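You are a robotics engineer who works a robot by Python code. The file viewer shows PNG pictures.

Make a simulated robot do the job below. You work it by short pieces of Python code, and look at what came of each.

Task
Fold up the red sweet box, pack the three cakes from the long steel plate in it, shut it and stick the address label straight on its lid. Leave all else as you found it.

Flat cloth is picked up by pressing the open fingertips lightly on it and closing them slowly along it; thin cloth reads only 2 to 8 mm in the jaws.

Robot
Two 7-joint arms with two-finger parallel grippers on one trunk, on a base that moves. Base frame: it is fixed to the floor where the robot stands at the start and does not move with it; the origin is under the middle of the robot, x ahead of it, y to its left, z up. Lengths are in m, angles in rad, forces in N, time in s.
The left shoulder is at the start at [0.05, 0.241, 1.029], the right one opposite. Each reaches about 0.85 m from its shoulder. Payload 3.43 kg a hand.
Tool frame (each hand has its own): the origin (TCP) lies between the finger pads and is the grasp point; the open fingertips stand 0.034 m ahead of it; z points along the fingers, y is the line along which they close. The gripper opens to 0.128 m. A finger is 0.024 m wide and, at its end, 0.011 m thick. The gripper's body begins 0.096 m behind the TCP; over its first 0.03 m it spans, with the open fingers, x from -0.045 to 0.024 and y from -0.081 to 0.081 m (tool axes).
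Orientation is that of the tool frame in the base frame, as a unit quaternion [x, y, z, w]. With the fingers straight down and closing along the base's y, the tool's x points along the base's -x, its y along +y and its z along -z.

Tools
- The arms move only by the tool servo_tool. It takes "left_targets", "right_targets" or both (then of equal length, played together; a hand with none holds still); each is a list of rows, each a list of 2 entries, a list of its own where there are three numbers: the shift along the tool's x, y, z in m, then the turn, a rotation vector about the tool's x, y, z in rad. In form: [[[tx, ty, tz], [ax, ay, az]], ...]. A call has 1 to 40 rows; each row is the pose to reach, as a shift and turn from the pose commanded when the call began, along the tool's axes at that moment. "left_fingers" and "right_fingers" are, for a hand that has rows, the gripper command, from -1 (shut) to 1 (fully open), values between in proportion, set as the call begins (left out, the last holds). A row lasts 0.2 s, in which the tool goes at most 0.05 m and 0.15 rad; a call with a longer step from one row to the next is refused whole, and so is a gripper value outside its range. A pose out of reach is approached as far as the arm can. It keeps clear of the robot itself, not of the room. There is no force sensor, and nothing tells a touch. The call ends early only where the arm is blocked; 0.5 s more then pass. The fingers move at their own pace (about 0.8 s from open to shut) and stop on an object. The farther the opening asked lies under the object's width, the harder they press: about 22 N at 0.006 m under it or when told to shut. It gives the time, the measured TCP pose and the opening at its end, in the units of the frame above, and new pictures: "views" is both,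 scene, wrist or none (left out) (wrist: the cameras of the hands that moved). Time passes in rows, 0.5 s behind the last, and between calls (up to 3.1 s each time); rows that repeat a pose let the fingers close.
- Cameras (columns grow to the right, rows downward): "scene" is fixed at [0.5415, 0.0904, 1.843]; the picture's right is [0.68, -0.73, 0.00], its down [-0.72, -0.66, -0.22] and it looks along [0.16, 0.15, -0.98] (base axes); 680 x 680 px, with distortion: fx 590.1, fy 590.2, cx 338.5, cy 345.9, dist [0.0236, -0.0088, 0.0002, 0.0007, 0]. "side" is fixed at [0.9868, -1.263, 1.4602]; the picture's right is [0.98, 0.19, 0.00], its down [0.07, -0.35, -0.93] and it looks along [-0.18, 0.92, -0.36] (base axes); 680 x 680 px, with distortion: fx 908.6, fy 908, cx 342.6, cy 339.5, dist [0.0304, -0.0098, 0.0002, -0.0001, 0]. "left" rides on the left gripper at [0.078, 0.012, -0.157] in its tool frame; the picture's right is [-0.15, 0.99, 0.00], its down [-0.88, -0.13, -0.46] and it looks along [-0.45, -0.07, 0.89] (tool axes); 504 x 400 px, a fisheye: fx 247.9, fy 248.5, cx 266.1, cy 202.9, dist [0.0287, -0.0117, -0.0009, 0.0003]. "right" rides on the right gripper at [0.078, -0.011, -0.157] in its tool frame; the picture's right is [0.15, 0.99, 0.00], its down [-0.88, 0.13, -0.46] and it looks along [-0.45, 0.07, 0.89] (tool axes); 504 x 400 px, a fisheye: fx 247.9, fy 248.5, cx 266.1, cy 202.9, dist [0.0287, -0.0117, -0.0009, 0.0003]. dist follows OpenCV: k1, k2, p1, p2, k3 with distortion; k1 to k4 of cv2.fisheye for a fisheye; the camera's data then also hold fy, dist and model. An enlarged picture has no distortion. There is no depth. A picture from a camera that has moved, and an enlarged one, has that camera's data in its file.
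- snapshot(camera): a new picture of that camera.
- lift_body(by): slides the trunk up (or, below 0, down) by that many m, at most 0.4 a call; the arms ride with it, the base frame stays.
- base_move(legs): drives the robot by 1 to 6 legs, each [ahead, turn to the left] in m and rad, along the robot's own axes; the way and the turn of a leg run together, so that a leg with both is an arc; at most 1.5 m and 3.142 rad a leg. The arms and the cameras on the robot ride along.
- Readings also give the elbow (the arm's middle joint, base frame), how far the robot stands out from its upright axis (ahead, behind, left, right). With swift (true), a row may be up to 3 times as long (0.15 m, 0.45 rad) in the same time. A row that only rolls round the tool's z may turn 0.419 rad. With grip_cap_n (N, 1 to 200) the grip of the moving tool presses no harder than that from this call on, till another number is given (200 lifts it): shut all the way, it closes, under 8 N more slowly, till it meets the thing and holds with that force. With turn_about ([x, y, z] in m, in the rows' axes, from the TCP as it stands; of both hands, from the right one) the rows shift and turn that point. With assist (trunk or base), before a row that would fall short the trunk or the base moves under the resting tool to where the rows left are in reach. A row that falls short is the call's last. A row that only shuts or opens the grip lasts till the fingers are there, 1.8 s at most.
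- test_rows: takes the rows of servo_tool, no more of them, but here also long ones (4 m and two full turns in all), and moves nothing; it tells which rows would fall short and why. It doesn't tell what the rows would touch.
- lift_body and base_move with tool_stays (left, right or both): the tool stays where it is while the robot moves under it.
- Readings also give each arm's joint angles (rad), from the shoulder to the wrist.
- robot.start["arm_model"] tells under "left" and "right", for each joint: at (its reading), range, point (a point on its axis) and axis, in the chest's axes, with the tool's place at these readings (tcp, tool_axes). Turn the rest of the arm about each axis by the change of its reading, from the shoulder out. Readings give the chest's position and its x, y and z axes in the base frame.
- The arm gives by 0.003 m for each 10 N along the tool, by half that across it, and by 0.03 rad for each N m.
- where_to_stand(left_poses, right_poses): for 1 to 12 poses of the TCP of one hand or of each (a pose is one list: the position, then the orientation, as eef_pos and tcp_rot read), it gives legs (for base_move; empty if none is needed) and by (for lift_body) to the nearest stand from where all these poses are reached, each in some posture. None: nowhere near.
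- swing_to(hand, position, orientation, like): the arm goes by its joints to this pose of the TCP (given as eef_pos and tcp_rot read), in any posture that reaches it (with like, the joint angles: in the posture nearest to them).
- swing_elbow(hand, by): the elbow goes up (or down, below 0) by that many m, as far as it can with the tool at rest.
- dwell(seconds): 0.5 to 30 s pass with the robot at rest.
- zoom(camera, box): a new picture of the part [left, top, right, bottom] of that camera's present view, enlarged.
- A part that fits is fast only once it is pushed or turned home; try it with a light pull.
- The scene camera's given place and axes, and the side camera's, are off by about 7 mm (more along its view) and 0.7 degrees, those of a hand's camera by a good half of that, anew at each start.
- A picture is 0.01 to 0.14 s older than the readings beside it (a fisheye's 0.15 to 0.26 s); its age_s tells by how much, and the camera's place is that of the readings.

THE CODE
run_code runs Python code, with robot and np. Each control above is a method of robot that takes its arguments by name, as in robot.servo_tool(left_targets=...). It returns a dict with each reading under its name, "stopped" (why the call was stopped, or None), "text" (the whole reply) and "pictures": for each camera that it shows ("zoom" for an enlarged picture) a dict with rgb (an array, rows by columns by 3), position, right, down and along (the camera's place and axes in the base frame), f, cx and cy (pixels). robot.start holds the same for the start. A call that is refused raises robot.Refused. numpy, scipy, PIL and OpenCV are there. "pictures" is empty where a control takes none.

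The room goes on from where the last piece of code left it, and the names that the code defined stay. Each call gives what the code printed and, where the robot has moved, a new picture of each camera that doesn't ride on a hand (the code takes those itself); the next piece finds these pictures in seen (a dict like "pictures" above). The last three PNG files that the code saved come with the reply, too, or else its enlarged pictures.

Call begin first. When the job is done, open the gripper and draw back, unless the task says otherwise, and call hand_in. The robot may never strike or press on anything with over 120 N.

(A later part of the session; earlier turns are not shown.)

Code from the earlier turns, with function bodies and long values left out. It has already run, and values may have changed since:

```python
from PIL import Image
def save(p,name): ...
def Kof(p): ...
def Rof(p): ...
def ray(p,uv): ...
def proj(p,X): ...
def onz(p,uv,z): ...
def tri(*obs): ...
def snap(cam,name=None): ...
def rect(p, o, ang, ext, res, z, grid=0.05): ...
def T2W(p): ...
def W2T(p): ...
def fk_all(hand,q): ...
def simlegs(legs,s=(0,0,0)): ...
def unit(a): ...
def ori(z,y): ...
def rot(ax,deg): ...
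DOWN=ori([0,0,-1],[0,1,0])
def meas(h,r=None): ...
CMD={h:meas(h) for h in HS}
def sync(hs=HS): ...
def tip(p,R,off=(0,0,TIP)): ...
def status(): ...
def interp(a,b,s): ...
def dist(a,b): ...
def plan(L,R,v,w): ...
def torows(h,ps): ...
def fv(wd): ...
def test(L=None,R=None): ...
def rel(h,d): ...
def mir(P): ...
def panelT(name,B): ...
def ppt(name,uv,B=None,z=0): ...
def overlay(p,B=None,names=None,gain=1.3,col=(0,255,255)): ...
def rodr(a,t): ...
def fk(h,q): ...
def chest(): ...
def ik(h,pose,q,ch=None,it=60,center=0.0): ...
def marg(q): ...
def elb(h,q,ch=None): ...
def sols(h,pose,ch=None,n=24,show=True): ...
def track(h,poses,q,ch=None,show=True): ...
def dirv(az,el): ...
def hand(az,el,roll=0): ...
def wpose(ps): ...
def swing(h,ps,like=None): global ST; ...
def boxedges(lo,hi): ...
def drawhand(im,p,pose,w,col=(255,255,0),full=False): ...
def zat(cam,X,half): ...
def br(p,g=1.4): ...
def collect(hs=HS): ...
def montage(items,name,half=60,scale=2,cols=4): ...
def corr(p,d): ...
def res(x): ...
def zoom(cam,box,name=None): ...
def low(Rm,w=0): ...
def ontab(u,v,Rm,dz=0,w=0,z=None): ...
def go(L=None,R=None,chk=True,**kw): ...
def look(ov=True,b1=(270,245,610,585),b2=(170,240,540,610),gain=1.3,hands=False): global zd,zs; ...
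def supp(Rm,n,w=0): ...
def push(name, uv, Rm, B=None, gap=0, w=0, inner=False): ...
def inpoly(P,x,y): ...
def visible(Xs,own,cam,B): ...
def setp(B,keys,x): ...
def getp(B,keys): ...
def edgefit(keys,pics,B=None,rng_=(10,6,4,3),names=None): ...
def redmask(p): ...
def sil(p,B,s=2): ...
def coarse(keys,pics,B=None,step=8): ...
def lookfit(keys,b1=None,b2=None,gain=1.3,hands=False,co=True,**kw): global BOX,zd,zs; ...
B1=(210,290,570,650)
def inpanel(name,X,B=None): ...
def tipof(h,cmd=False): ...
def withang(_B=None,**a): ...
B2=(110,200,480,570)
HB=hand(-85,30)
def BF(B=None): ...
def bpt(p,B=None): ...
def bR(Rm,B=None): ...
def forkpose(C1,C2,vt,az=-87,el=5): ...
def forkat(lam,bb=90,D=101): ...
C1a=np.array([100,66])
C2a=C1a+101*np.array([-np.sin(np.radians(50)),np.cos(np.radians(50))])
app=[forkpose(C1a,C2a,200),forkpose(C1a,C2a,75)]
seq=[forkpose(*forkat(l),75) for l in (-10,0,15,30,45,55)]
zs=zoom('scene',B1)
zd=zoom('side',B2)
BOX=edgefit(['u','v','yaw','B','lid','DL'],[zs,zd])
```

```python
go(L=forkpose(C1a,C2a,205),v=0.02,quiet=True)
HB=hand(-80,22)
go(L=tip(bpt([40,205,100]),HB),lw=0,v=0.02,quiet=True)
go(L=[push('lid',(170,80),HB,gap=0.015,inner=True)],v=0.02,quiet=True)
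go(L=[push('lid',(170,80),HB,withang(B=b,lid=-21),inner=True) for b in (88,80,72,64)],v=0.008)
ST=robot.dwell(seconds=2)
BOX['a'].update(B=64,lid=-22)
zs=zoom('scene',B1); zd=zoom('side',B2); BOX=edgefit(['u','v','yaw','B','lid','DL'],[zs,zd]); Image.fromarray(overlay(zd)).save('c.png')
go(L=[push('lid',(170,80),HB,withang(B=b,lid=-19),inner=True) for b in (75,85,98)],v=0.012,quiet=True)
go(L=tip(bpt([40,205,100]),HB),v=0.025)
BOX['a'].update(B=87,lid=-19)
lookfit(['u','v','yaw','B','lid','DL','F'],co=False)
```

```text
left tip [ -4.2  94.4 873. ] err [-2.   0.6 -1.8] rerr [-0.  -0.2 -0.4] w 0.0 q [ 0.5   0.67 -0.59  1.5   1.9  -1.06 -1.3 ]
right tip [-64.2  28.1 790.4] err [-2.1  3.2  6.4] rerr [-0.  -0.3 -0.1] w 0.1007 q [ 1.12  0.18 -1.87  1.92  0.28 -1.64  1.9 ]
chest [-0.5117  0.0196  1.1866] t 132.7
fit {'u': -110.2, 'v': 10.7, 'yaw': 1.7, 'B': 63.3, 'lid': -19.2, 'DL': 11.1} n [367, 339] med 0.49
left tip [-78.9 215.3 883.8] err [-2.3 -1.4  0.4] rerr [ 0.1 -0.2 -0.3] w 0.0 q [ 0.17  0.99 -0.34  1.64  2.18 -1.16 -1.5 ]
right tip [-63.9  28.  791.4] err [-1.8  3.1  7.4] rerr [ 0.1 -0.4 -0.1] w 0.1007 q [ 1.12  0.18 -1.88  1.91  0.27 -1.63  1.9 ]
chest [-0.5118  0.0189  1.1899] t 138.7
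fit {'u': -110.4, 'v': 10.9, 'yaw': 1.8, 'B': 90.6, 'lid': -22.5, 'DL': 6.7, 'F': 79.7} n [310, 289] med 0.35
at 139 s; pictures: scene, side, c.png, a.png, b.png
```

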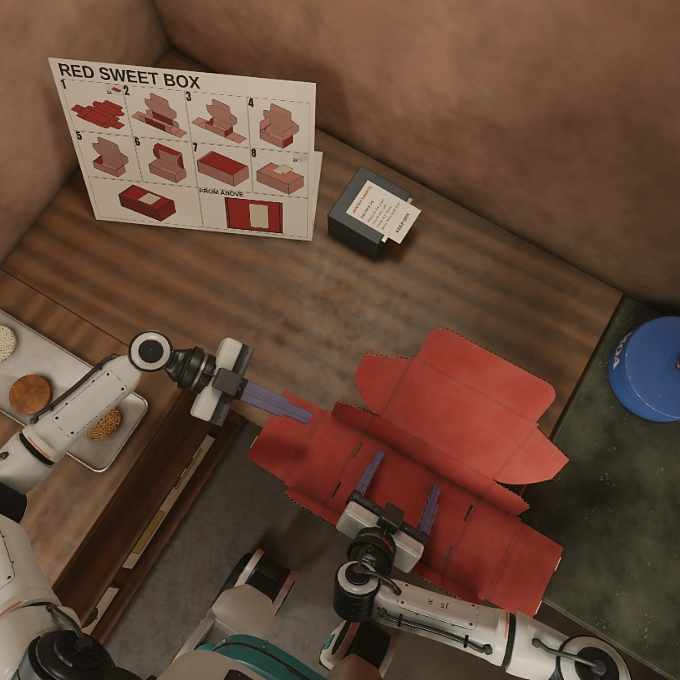

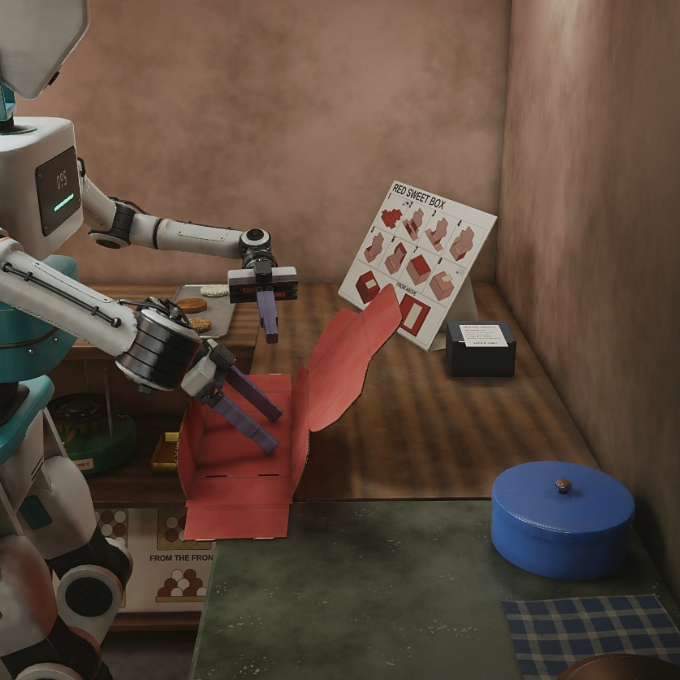

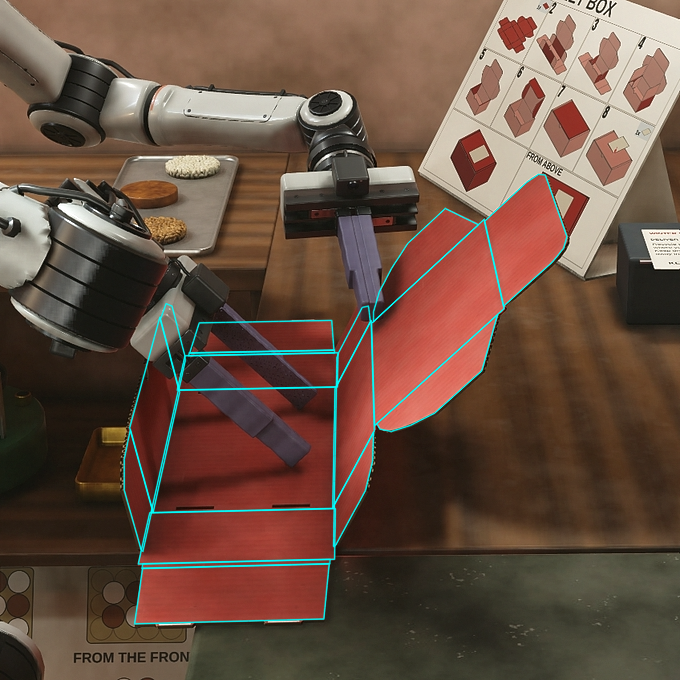

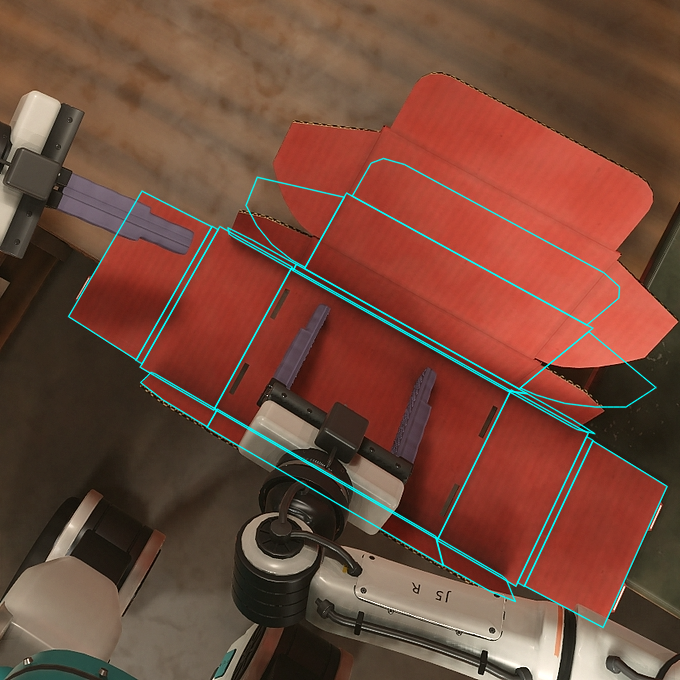

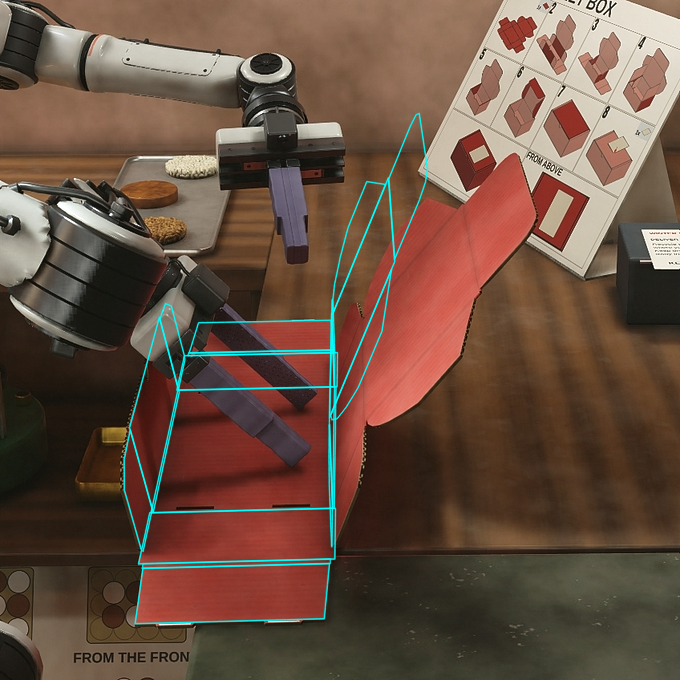

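```python
BOX['a'].update(B=70,lid=-19,DL=11)
BOX=edgefit(['B','lid','DL'],[zs,zd])
HB=bR(hand(-89,22))
pB=lambda b,g=0: push('B',(126,88),HB,withang(B=b),gap=g)
st=pB(BOX['a']['B'],0.012)
out=(st[0]+np.array([0,0.115,0.01]),st[1])
go(L=[tip(bpt([90,215,90]),HB),out,st],v=0.02)
go(L=[pB(b) for b in (70,80,90,100,108)],v=0.008)
BOX['a'].update(B=108,lid=-19)
zs=zoom('scene',B1); zd=zoom('side',B2); BOX=edgefit(['u','v','yaw','B','lid','DL'],[zs,zd]); Image.fromarray(overlay(zd)).save('c.png')
go(L=[pB(b) for b in (100,90,80,72)],v=0.01,quiet=True)
BOX['a'].update(B=85,lid=-19)
lookfit(['B','lid'])
```

```text
fit {'B': 69.9, 'lid': -19.6, 'DL': 10.7} n [412, 389] med 0.45
left tip [  1.3 101.3 820.6] err [-1.2 -1.2 -1.4] rerr [ 0.1 -0.1 -0.4] w 0.0 q [ 0.57  0.54 -0.61  1.16  1.93 -1.26 -1.56]
right tip [-63.9  28.  791.4] err [-1.8  3.1  7.4] rerr [ 0.1 -0.4 -0.1] w 0.1007 q [ 1.12  0.18 -1.87  1.92  0.28 -1.64  1.9 ]
chest [-0.512   0.0191  1.1872] t 141.5
left tip [-40.8 101.1 834.3] err [ 1.8  0.  -1.2] rerr [ 0.2 -0.5  0.2] w 0.0 q [ 0.44  0.66 -0.6   1.43  1.95 -1.16 -1.48]
right tip [-63.7  26.  791.8] err [-1.6  1.1  7.8] rerr [ 0.3 -0.4 -0.1] w 0.1007 q [ 1.12  0.19 -1.87  1.92  0.27 -1.63  1.9 ]
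chest [-0.5118  0.019   1.1874] t 143.5
fit {'u': -110.2, 'v': 10.6, 'yaw': 1.8, 'B': 107.3, 'lid': -18.8, 'DL': 10.5} n [372, 437] med 0.43
coarse {'B': 87.0, 'lid': -24.0} 5548
fit {'B': 83.1, 'lid': -18.7} n [429, 441] med 0.48
at 145 s; pictures: scene, side, c.png, a.png, b.png
```

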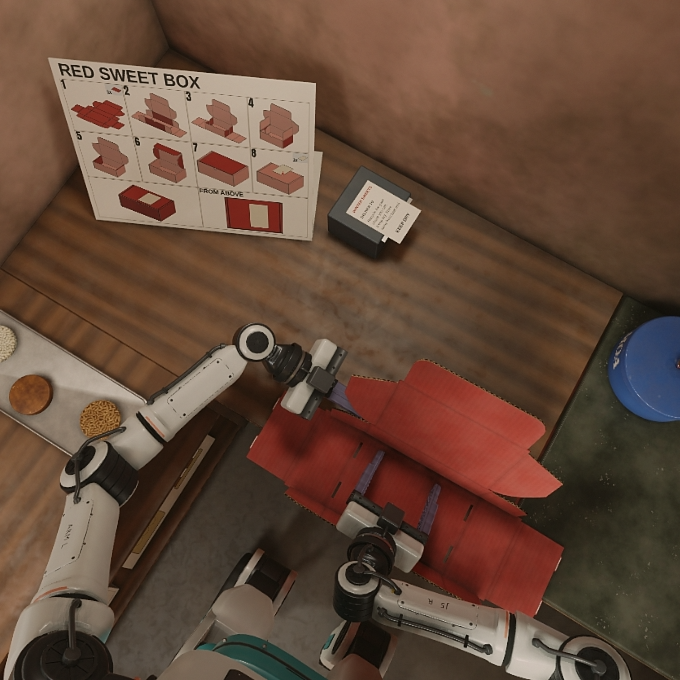

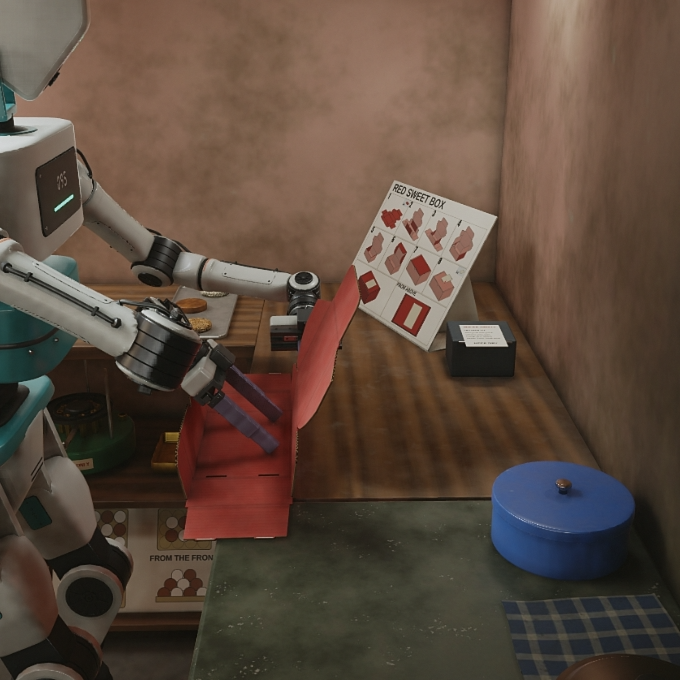

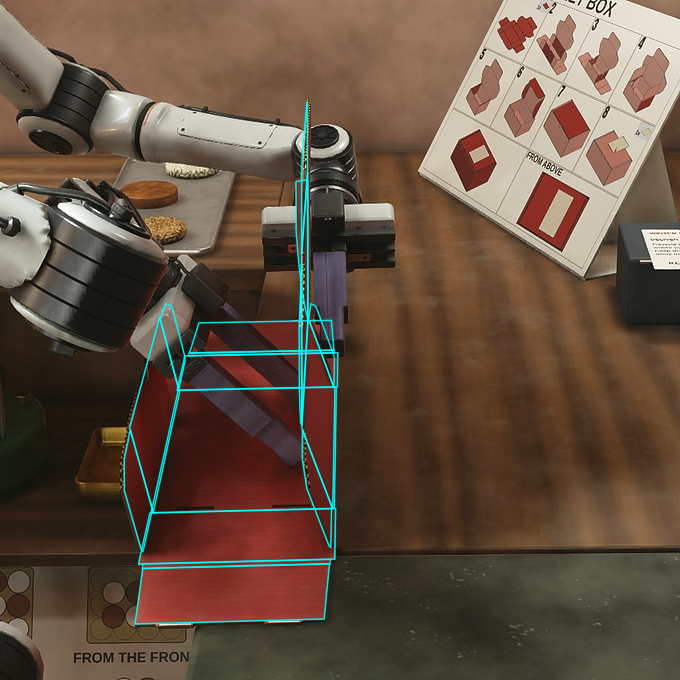

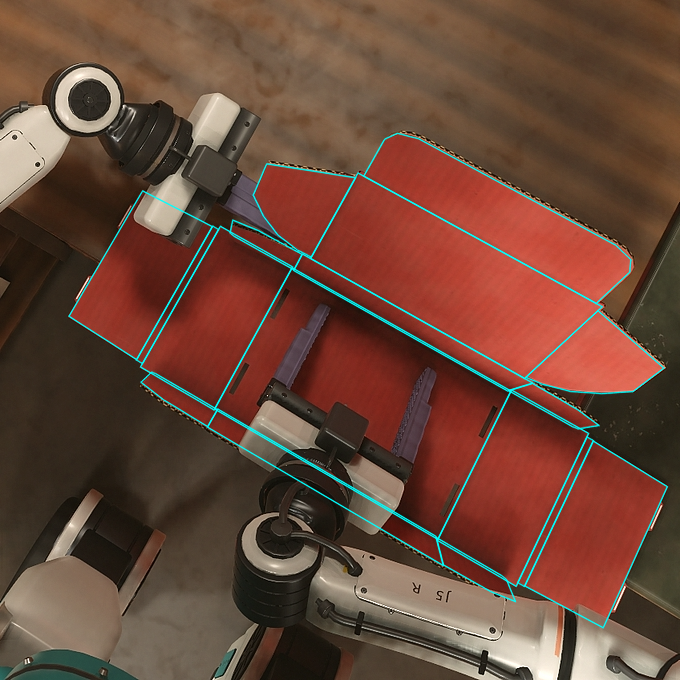

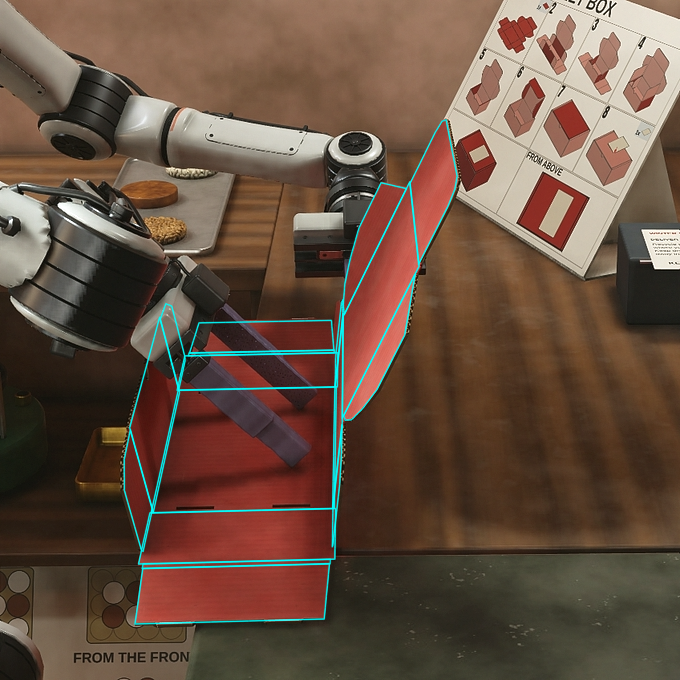

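```python
go(L=[pB(b) for b in (85,95,105,114)],v=0.008)
go(L=[pB(b) for b in (105,95,85,76)],v=0.01,quiet=True)
go(L=(CMD['left'][0]+np.array([0,0.115,0.02]),CMD['left'][1]),v=0.02,quiet=True)
HF=bR(hand(-62,22))
pF=lambda b,g=0: push('F',(-132,90),HF,withang(F=b),gap=g)
st=pF(78,0.015)
go(L=[tip(bpt([0,225,100]),bR(hand(-80,25))),tip(bpt([-115,215,90]),bR(hand(-70,25))),(st[0]+np.array([-0.015,0.05,0.0]),st[1]),st],v=0.025)
BOX['a'].update(B=88)
lookfit(['B','lid','F'],hands=True,co=False)
```

```text
left tip [-45.2  99.9 832.5] err [ 2.1 -0.7 -2.7] rerr [ 0.2 -0.5  0.5] w 0.0 q [ 0.42  0.66 -0.58  1.45  1.94 -1.16 -1.47]
right tip [-63.1  26.4 792.2] err [-1.   1.5  8.2] rerr [ 0.5 -0.5  0. ] w 0.1007 q [ 1.12  0.19 -1.87  1.92  0.27 -1.63  1.91]
chest [-0.5117  0.0189  1.1874] t 146.4
left tip [-229.   96.  831.] err [-2.1 -1.  -1.8] rerr [ 0.1 -0.4  0. ] w 0.0 q [-0.71  0.82 -0.22  2.31  1.5  -0.41 -1.21]
right tip [-62.6  27.5 791.2] err [-0.5  2.5  7.2] rerr [-0.  -0.4  0.1] w 0.1007 q [ 1.12  0.18 -1.87  1.92  0.28 -1.63  1.9 ]
chest [-0.5121  0.0192  1.1869] t 152.9
fit {'B': 88.2, 'lid': -18.6, 'F': 79.8} n [334, 371] med 0.41
at 153 s; pictures: scene, side, a.png, b.png
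```

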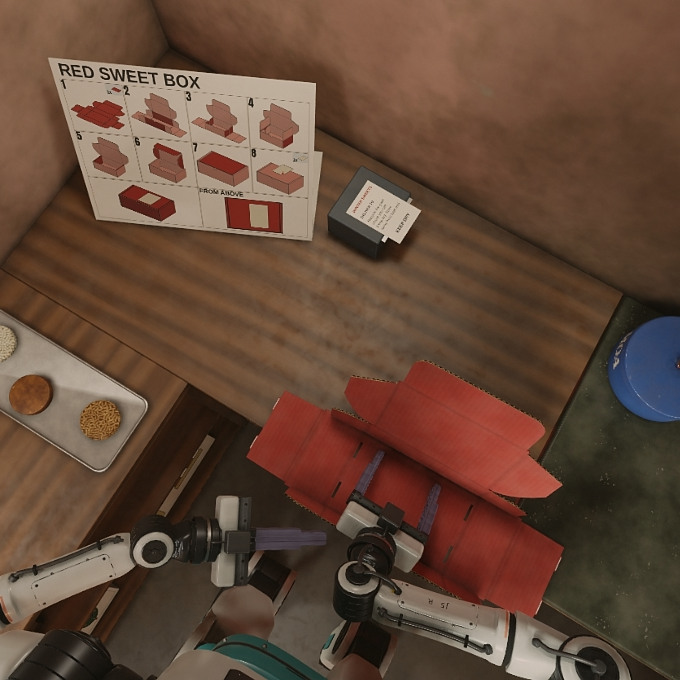

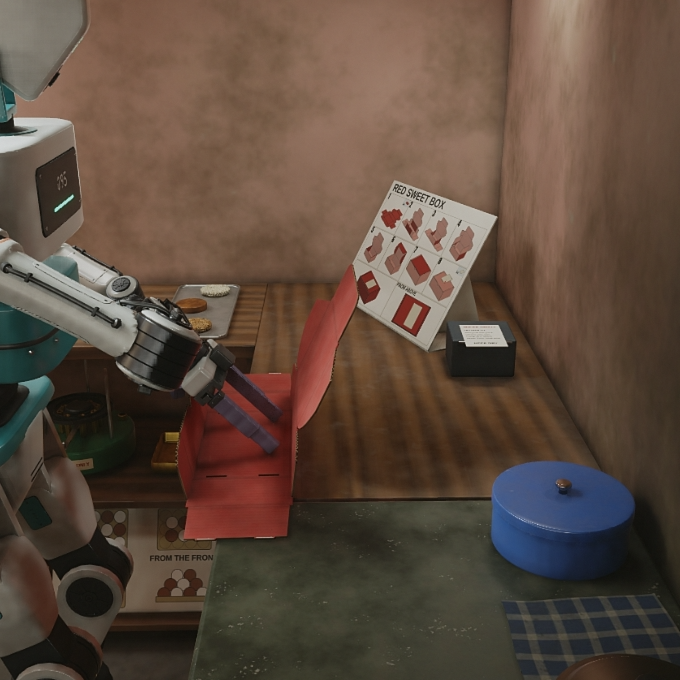

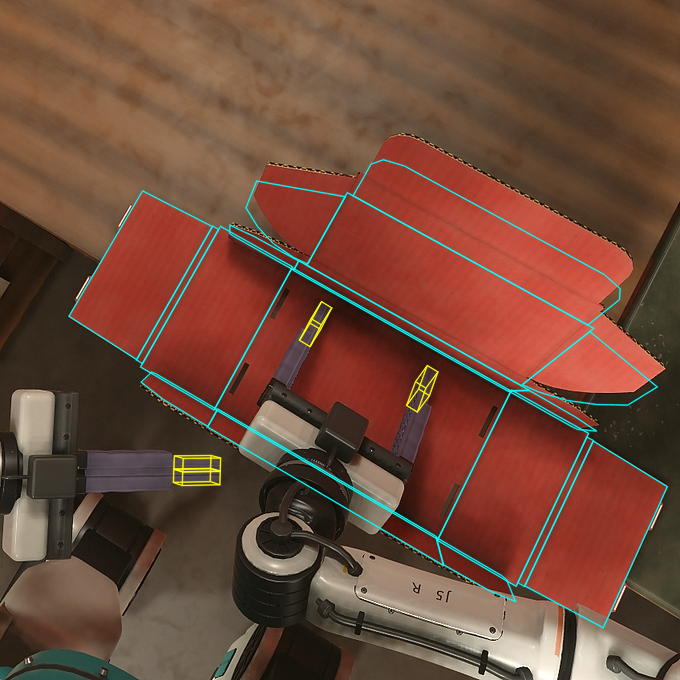

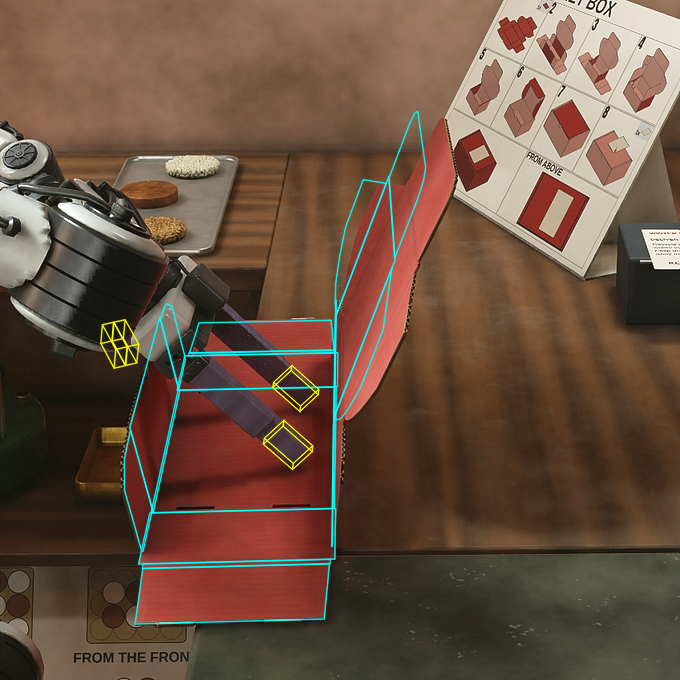

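```python
BOX['a'].update(B=83)
go(L=[(st[0]+np.array([-0.015,0.05,0.0]),st[1]),tip(bpt([-115,215,90]),bR(hand(-70,25))),tip(bpt([0,225,100]),bR(hand(-80,25))),tip(bpt([95,215,80]),HB)],v=0.03,quiet=True)
pB=lambda b,g=0: push('B',(132,80),HB,withang(B=b),gap=g)
s0=pB(80,0.008)
go(L=[(s0[0]+np.array([0,0.12,0.005]),s0[1]),s0],v=0.02,quiet=True)
go(L=[pB(b) for b in (85,95,105,115,122.5)],v=0.008)
BOX['a'].update(B=121,lid=-19)
zs=zoom('scene',B1); zd=zoom('side',B2); BOX=edgefit(['u','v','yaw','B','lid','DL'],[zs,zd]); Image.fromarray(overlay(zd)).save('c.png')
go(L=[pB(b) for b in (110,100,90,78)],v=0.01,quiet=True)
BOX['a'].update(B=87,lid=-19)
lookfit(['B'])
```

```text
left tip [-56.5  90.4 837.4] err [ 1.  -1.8 -1.4] rerr [ 0.  -0.7  0.3] w 0.0 q [ 0.36  0.63 -0.5   1.52  1.86 -1.18 -1.42]
right tip [-62.8  27.1 791.2] err [-0.7  2.1  7.2] rerr [ 0.1 -0.4  0.2] w 0.0999 q [ 1.12  0.19 -1.87  1.92  0.28 -1.63  1.9 ]
chest [-0.5131  0.0183  1.1878] t 160.4
fit {'u': -110.5, 'v': 10.6, 'yaw': 2.3, 'B': 120.5, 'lid': -16.5, 'DL': 11.2} n [388, 371] med 0.38
coarse {'B': 88.0} 5591
fit {'B': 87.2} n [426, 460] med 0.52
at 162 s; pictures: scene, side, c.png, a.png, b.png
```

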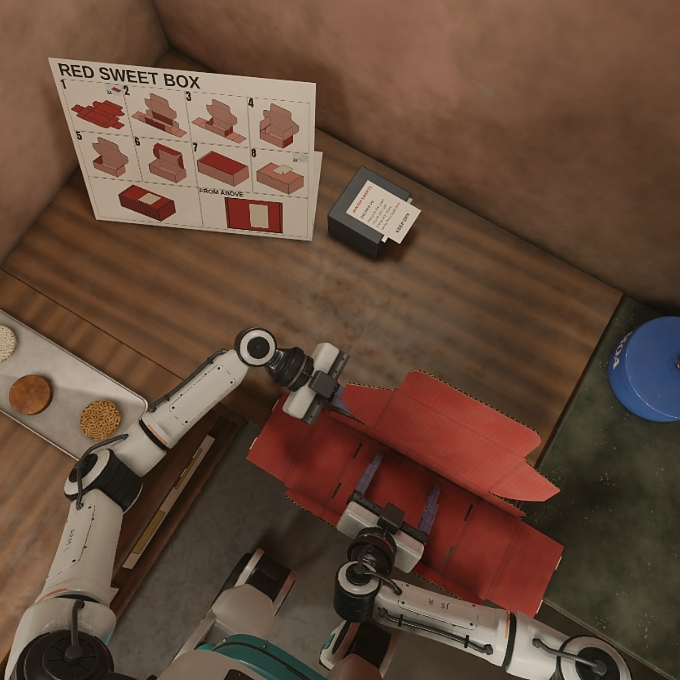

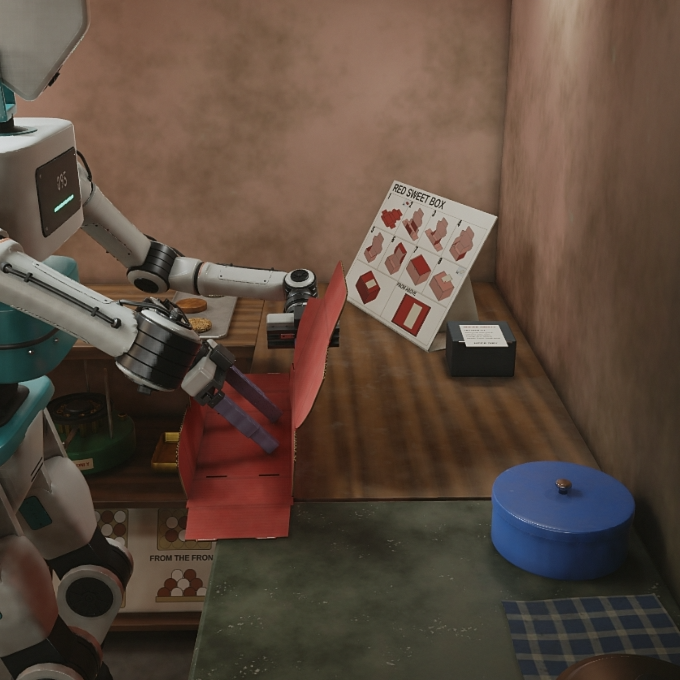

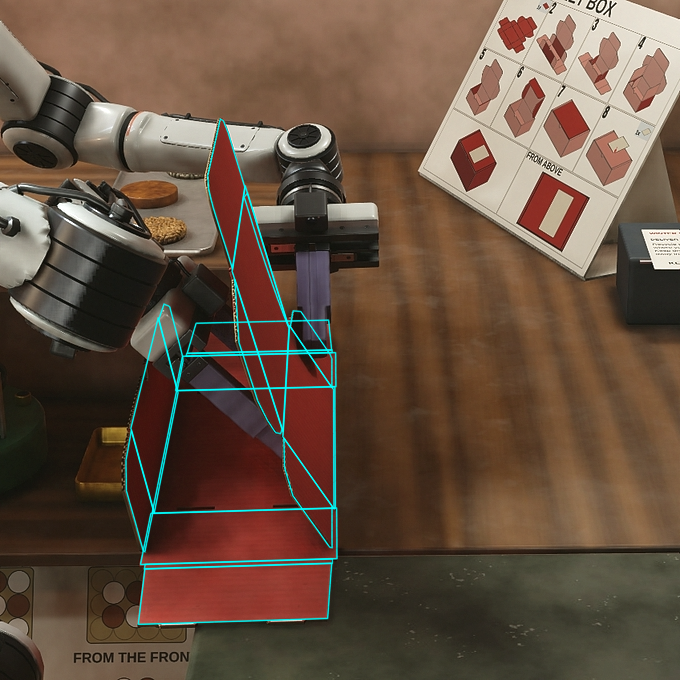

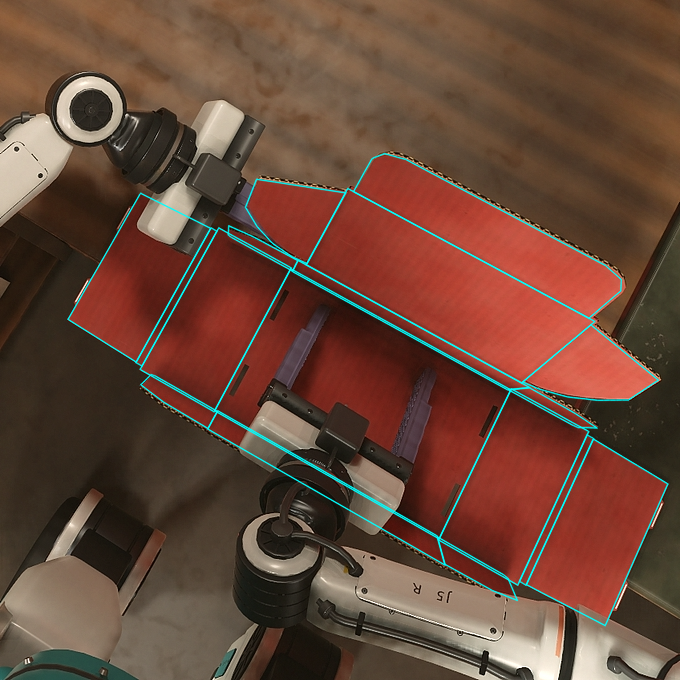

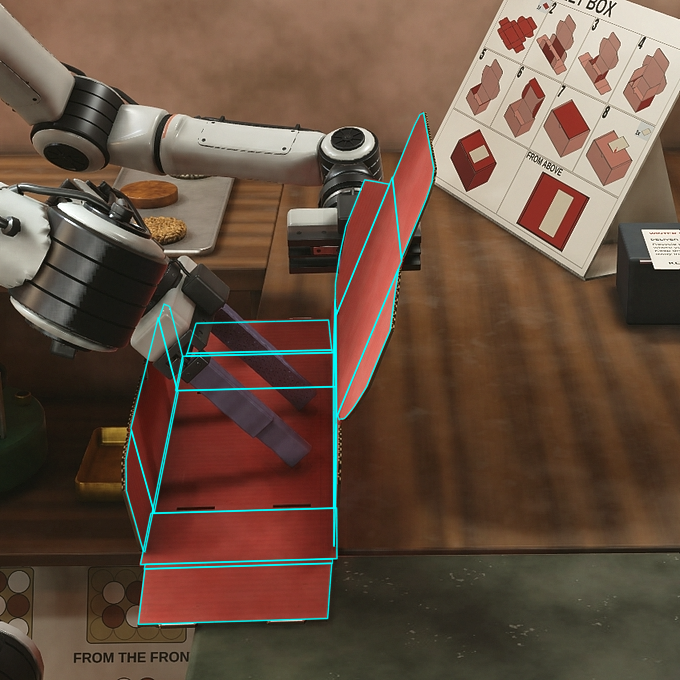

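```python
go(L=(CMD['left'][0]+np.array([0,0.125,0.02]),CMD['left'][1]),v=0.02,quiet=True)
go(R=rel('right',[-0.003,0,0.014]),v=0.004,quiet=True)
go(R=rel('right',[-0.01,0,0.02]),rw=0,v=0.01,quiet=True)
HRH=rot([1,0,0],30)@DOWN
print(HRH[:,2])
def hold(u,v,Rm,dz,w=0):
    X=bpt([u,v,0]); return ontab(X[0],X[1],bR(Rm),dz,w)
go(R=[hold(22,-15,HRH,0.03),hold(22,-15,HRH,0.008)],v=0.02,quiet=True)
go(R=hold(22,-15,HRH,-0.0065),v=0.005)
HF=bR(hand(-50,30))
pF=lambda b,g=0: push('F',(-136,35),HF,withang(F=b),gap=g)
st=pF(79,0.012)
go(L=[tip(bpt([0,225,100]),bR(hand(-80,25))),tip(bpt([-115,215,90]),bR(hand(-70,25))),(st[0]+np.array([-0.005,0.06,0.0]),bR(hand(-60,27))),st],v=0.025)
lookfit(['u','v','yaw','B','lid','F'],hands=True,co=False)
```

```text
[ 0.     0.5   -0.866]
left tip [-16.6 219.  855.4] err [-1.  -0.5 -0.7] rerr [ 0.  -0.3  0. ] w 0.0 q [ 0.52  0.72 -0.42  1.15  2.   -1.48 -1.61]
right tip [-85.9  -3.3 787.5] err [2.  0.3 6.1] rerr [-0.  -0.2  0. ] w 0.0003 q [ 1.13  0.66 -1.54  1.75  1.48 -0.95  0.96]
chest [-0.5115  0.0196  1.188 ] t 169.7
left tip [-224.6   39.9  835.6] err [-1.8 -1.  -2.3] rerr [ 0.  -0.5 -0.4] w 0.0 q [-0.76  0.26 -0.34  2.48  0.5  -0.75 -0.65]
right tip [-85.9  -3.2 787.5] err [2.  0.4 6.2] rerr [ 0.1 -0.2  0. ] w 0.0003 q [ 1.13  0.66 -1.54  1.75  1.48 -0.95  0.96]
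chest [-0.5114  0.0195  1.1876] t 174.1
fit {'u': -110.6, 'v': 9.7, 'yaw': 2.3, 'B': 85.7, 'lid': -17.5, 'F': 79.7} n [506, 435] med 0.44
at 174 s; pictures: scene, side, a.png, b.png
```

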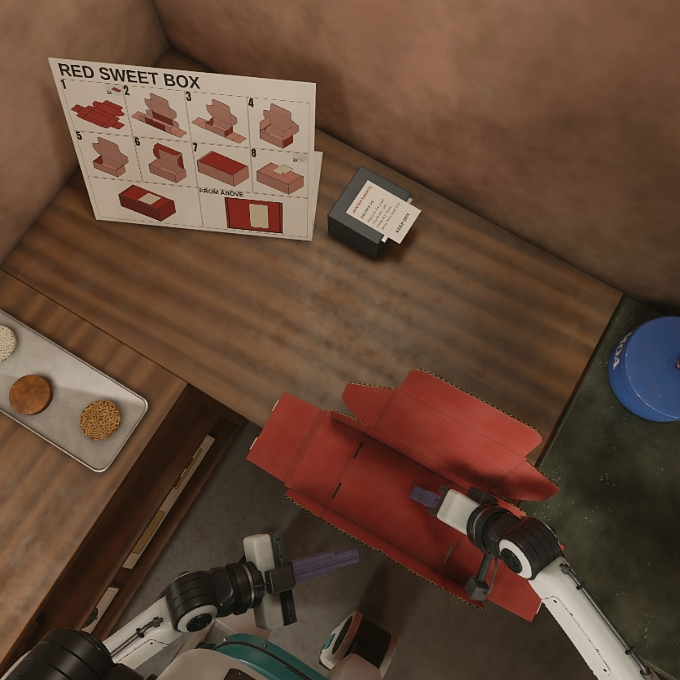

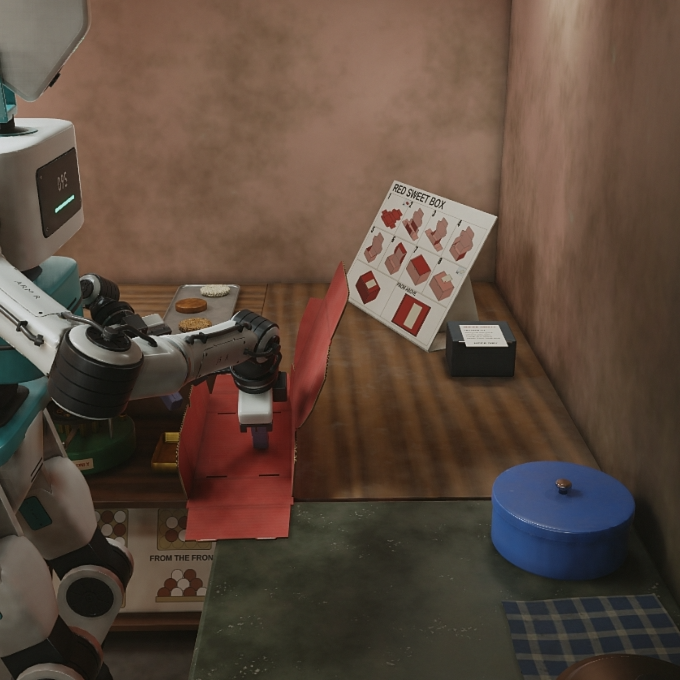

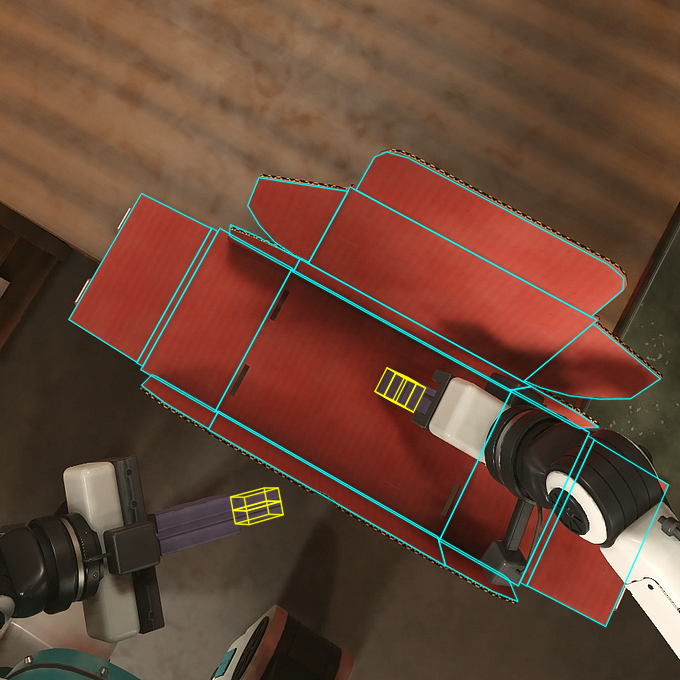

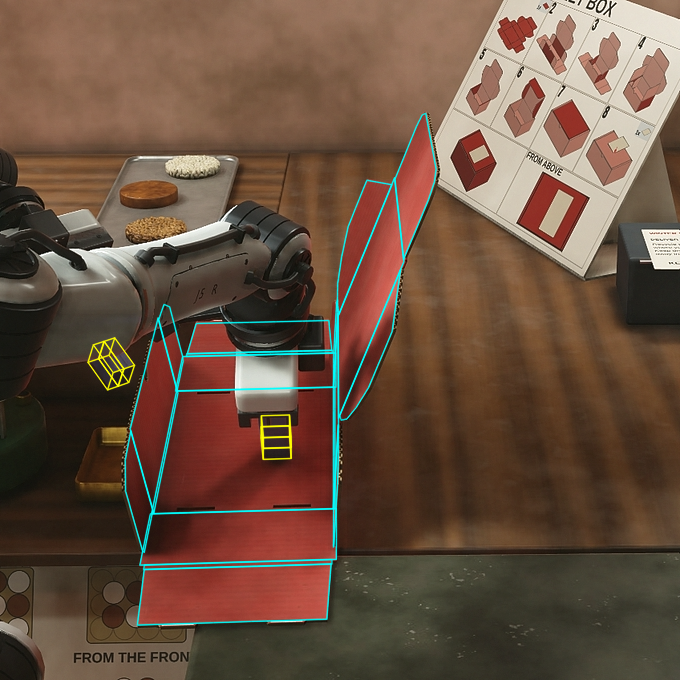

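```python
go(L=[pF(b) for b in (80,90,100,110,120,126,131)],v=0.008)
BOX['a'].update(F=129)
zs=zoom('scene',B1); zd=zoom('side',B2); BOX=edgefit(['u','v','yaw','F'],[zs,zd]); Image.fromarray(overlay(zs)).save('c.png')
go(L=[pF(b) for b in (120,110,100,90,78)],v=0.012,quiet=True)
ST=robot.dwell(seconds=3)
BOX['a'].update(F=88)
lookfit(['u','v','yaw','F','B'],co=False)
```

```text
left tip [-155.2   41.6  835.1] err [-2.1 -1.3 -0.4] rerr [ 0.1 -0.1  0.1] w 0.0 q [-0.49  0.21 -0.29  2.36  0.56 -0.91 -0.59]
right tip [-85.7  -2.1 787.5] err [2.3 1.4 6.2] rerr [ 0.1 -0.4 -0.2] w 0.0003 q [ 1.13  0.66 -1.54  1.75  1.47 -0.95  0.96]
chest [-0.5118  0.0193  1.1881] t 177.1
fit {'u': -108.3, 'v': 11.6, 'yaw': 1.2, 'F': 126.4} n [405, 439] med 0.5
fit {'u': -107.8, 'v': 10.8, 'yaw': 1.1, 'F': 88.4, 'B': 84.1} n [501, 448] med 0.42
at 182 s; pictures: scene, side, c.png, a.png, b.png
```

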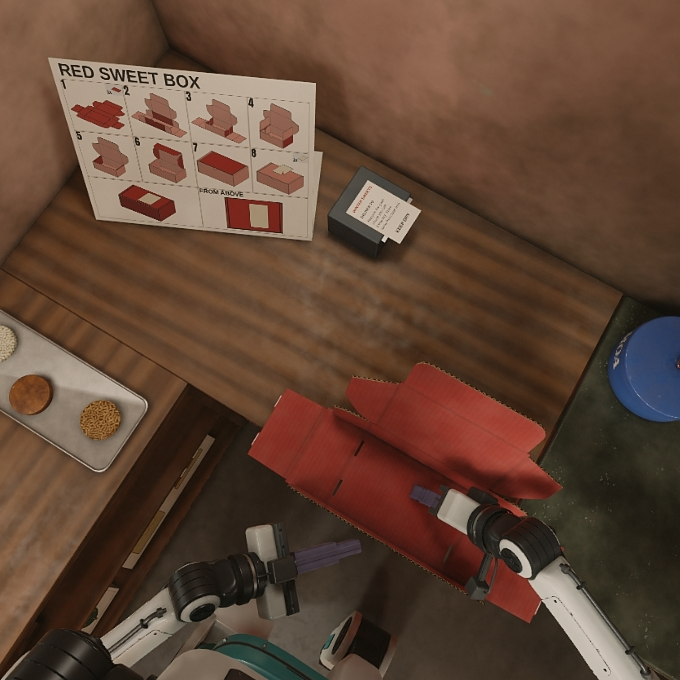

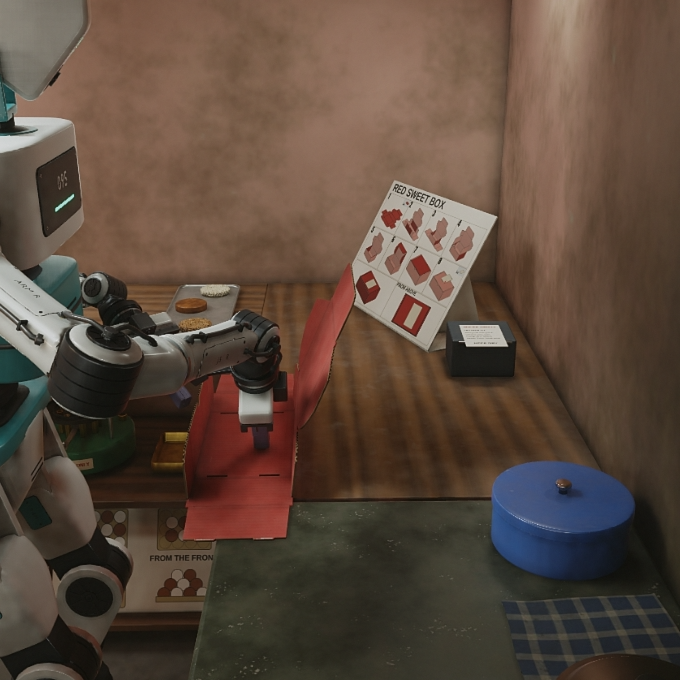

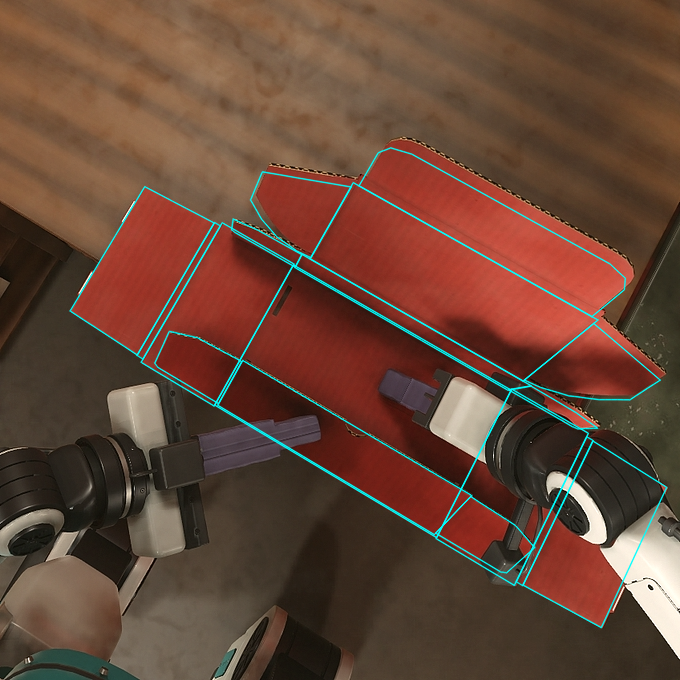

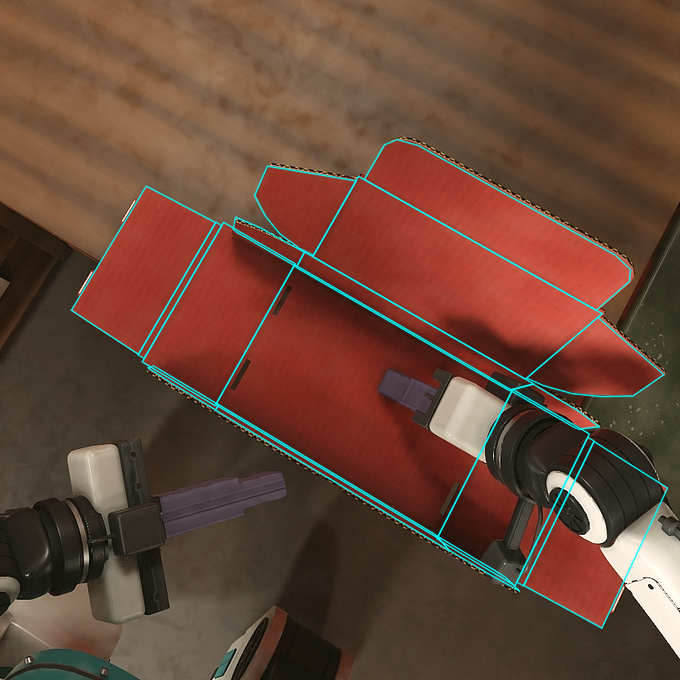

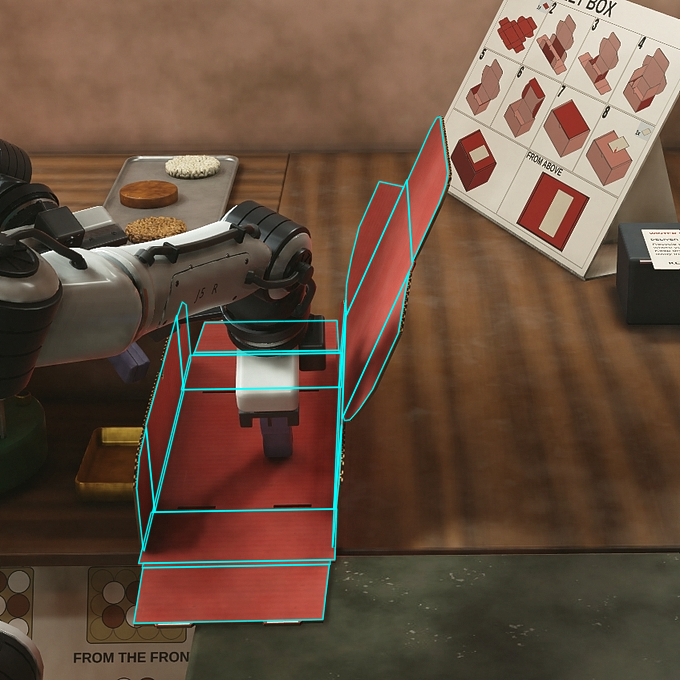

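```python
HE=bR(hand(-88,27))
pE=lambda a,g=0: push('FeL',(-112,166),HE,withang(FeL=a),gap=g)
st=pE(0,0.012)
go(L=[tip(bpt([-125,90,55]),bR(hand(-62,28))),tip(bpt([-115,150,45]),bR(hand(-80,27))),st],v=0.02,quiet=True)
go(L=[pE(a) for a in range(0,121,10)]+[pE(124)],v=0.008)
BOX['a'].update(FeL=120)
B1=(250,330,490,570)
zs=zoom('scene',B1); zd=zoom('side',B2); BOX=edgefit(['u','v','yaw','F','FeL'],[zs,zd]); Image.fromarray(overlay(zs)).save('c.png')
go(L=[pE(a) for a in (110,100,90,80,70)]+[pE(65,0.015)],v=0.012,quiet=True)
BOX['a'].update(FeL=85)
lookfit(['u','v','yaw','F','B','FeL'],co=False)
```

```text
left tip [-134.5  102.2  820.5] err [ 0.1 -0.  -0.8] rerr [-0.  -0.2 -0. ] w 0.0 q [ 0.09  0.74 -0.41  1.82  1.75 -1.12 -1.32]
right tip [-83.8  -3.4 786.5] err [4.1 0.2 5.1] rerr [-0.  -0.5 -0.2] w 0.0003 q [ 1.13  0.66 -1.54  1.74  1.47 -0.95  0.96]
chest [-0.5113  0.0193  1.1885] t 190.2
fit {'u': -106.1, 'v': 10.5, 'yaw': 0.0, 'F': 91.8, 'FeL': 127.1} n [278, 467] med 0.46
fit {'u': -106.4, 'v': 11.0, 'yaw': 0.0, 'F': 88.7, 'B': 83.8, 'FeL': -51.7} n [277, 406] med 0.44
at 192 s; pictures: scene, side, c.png, a.png, b.png
```

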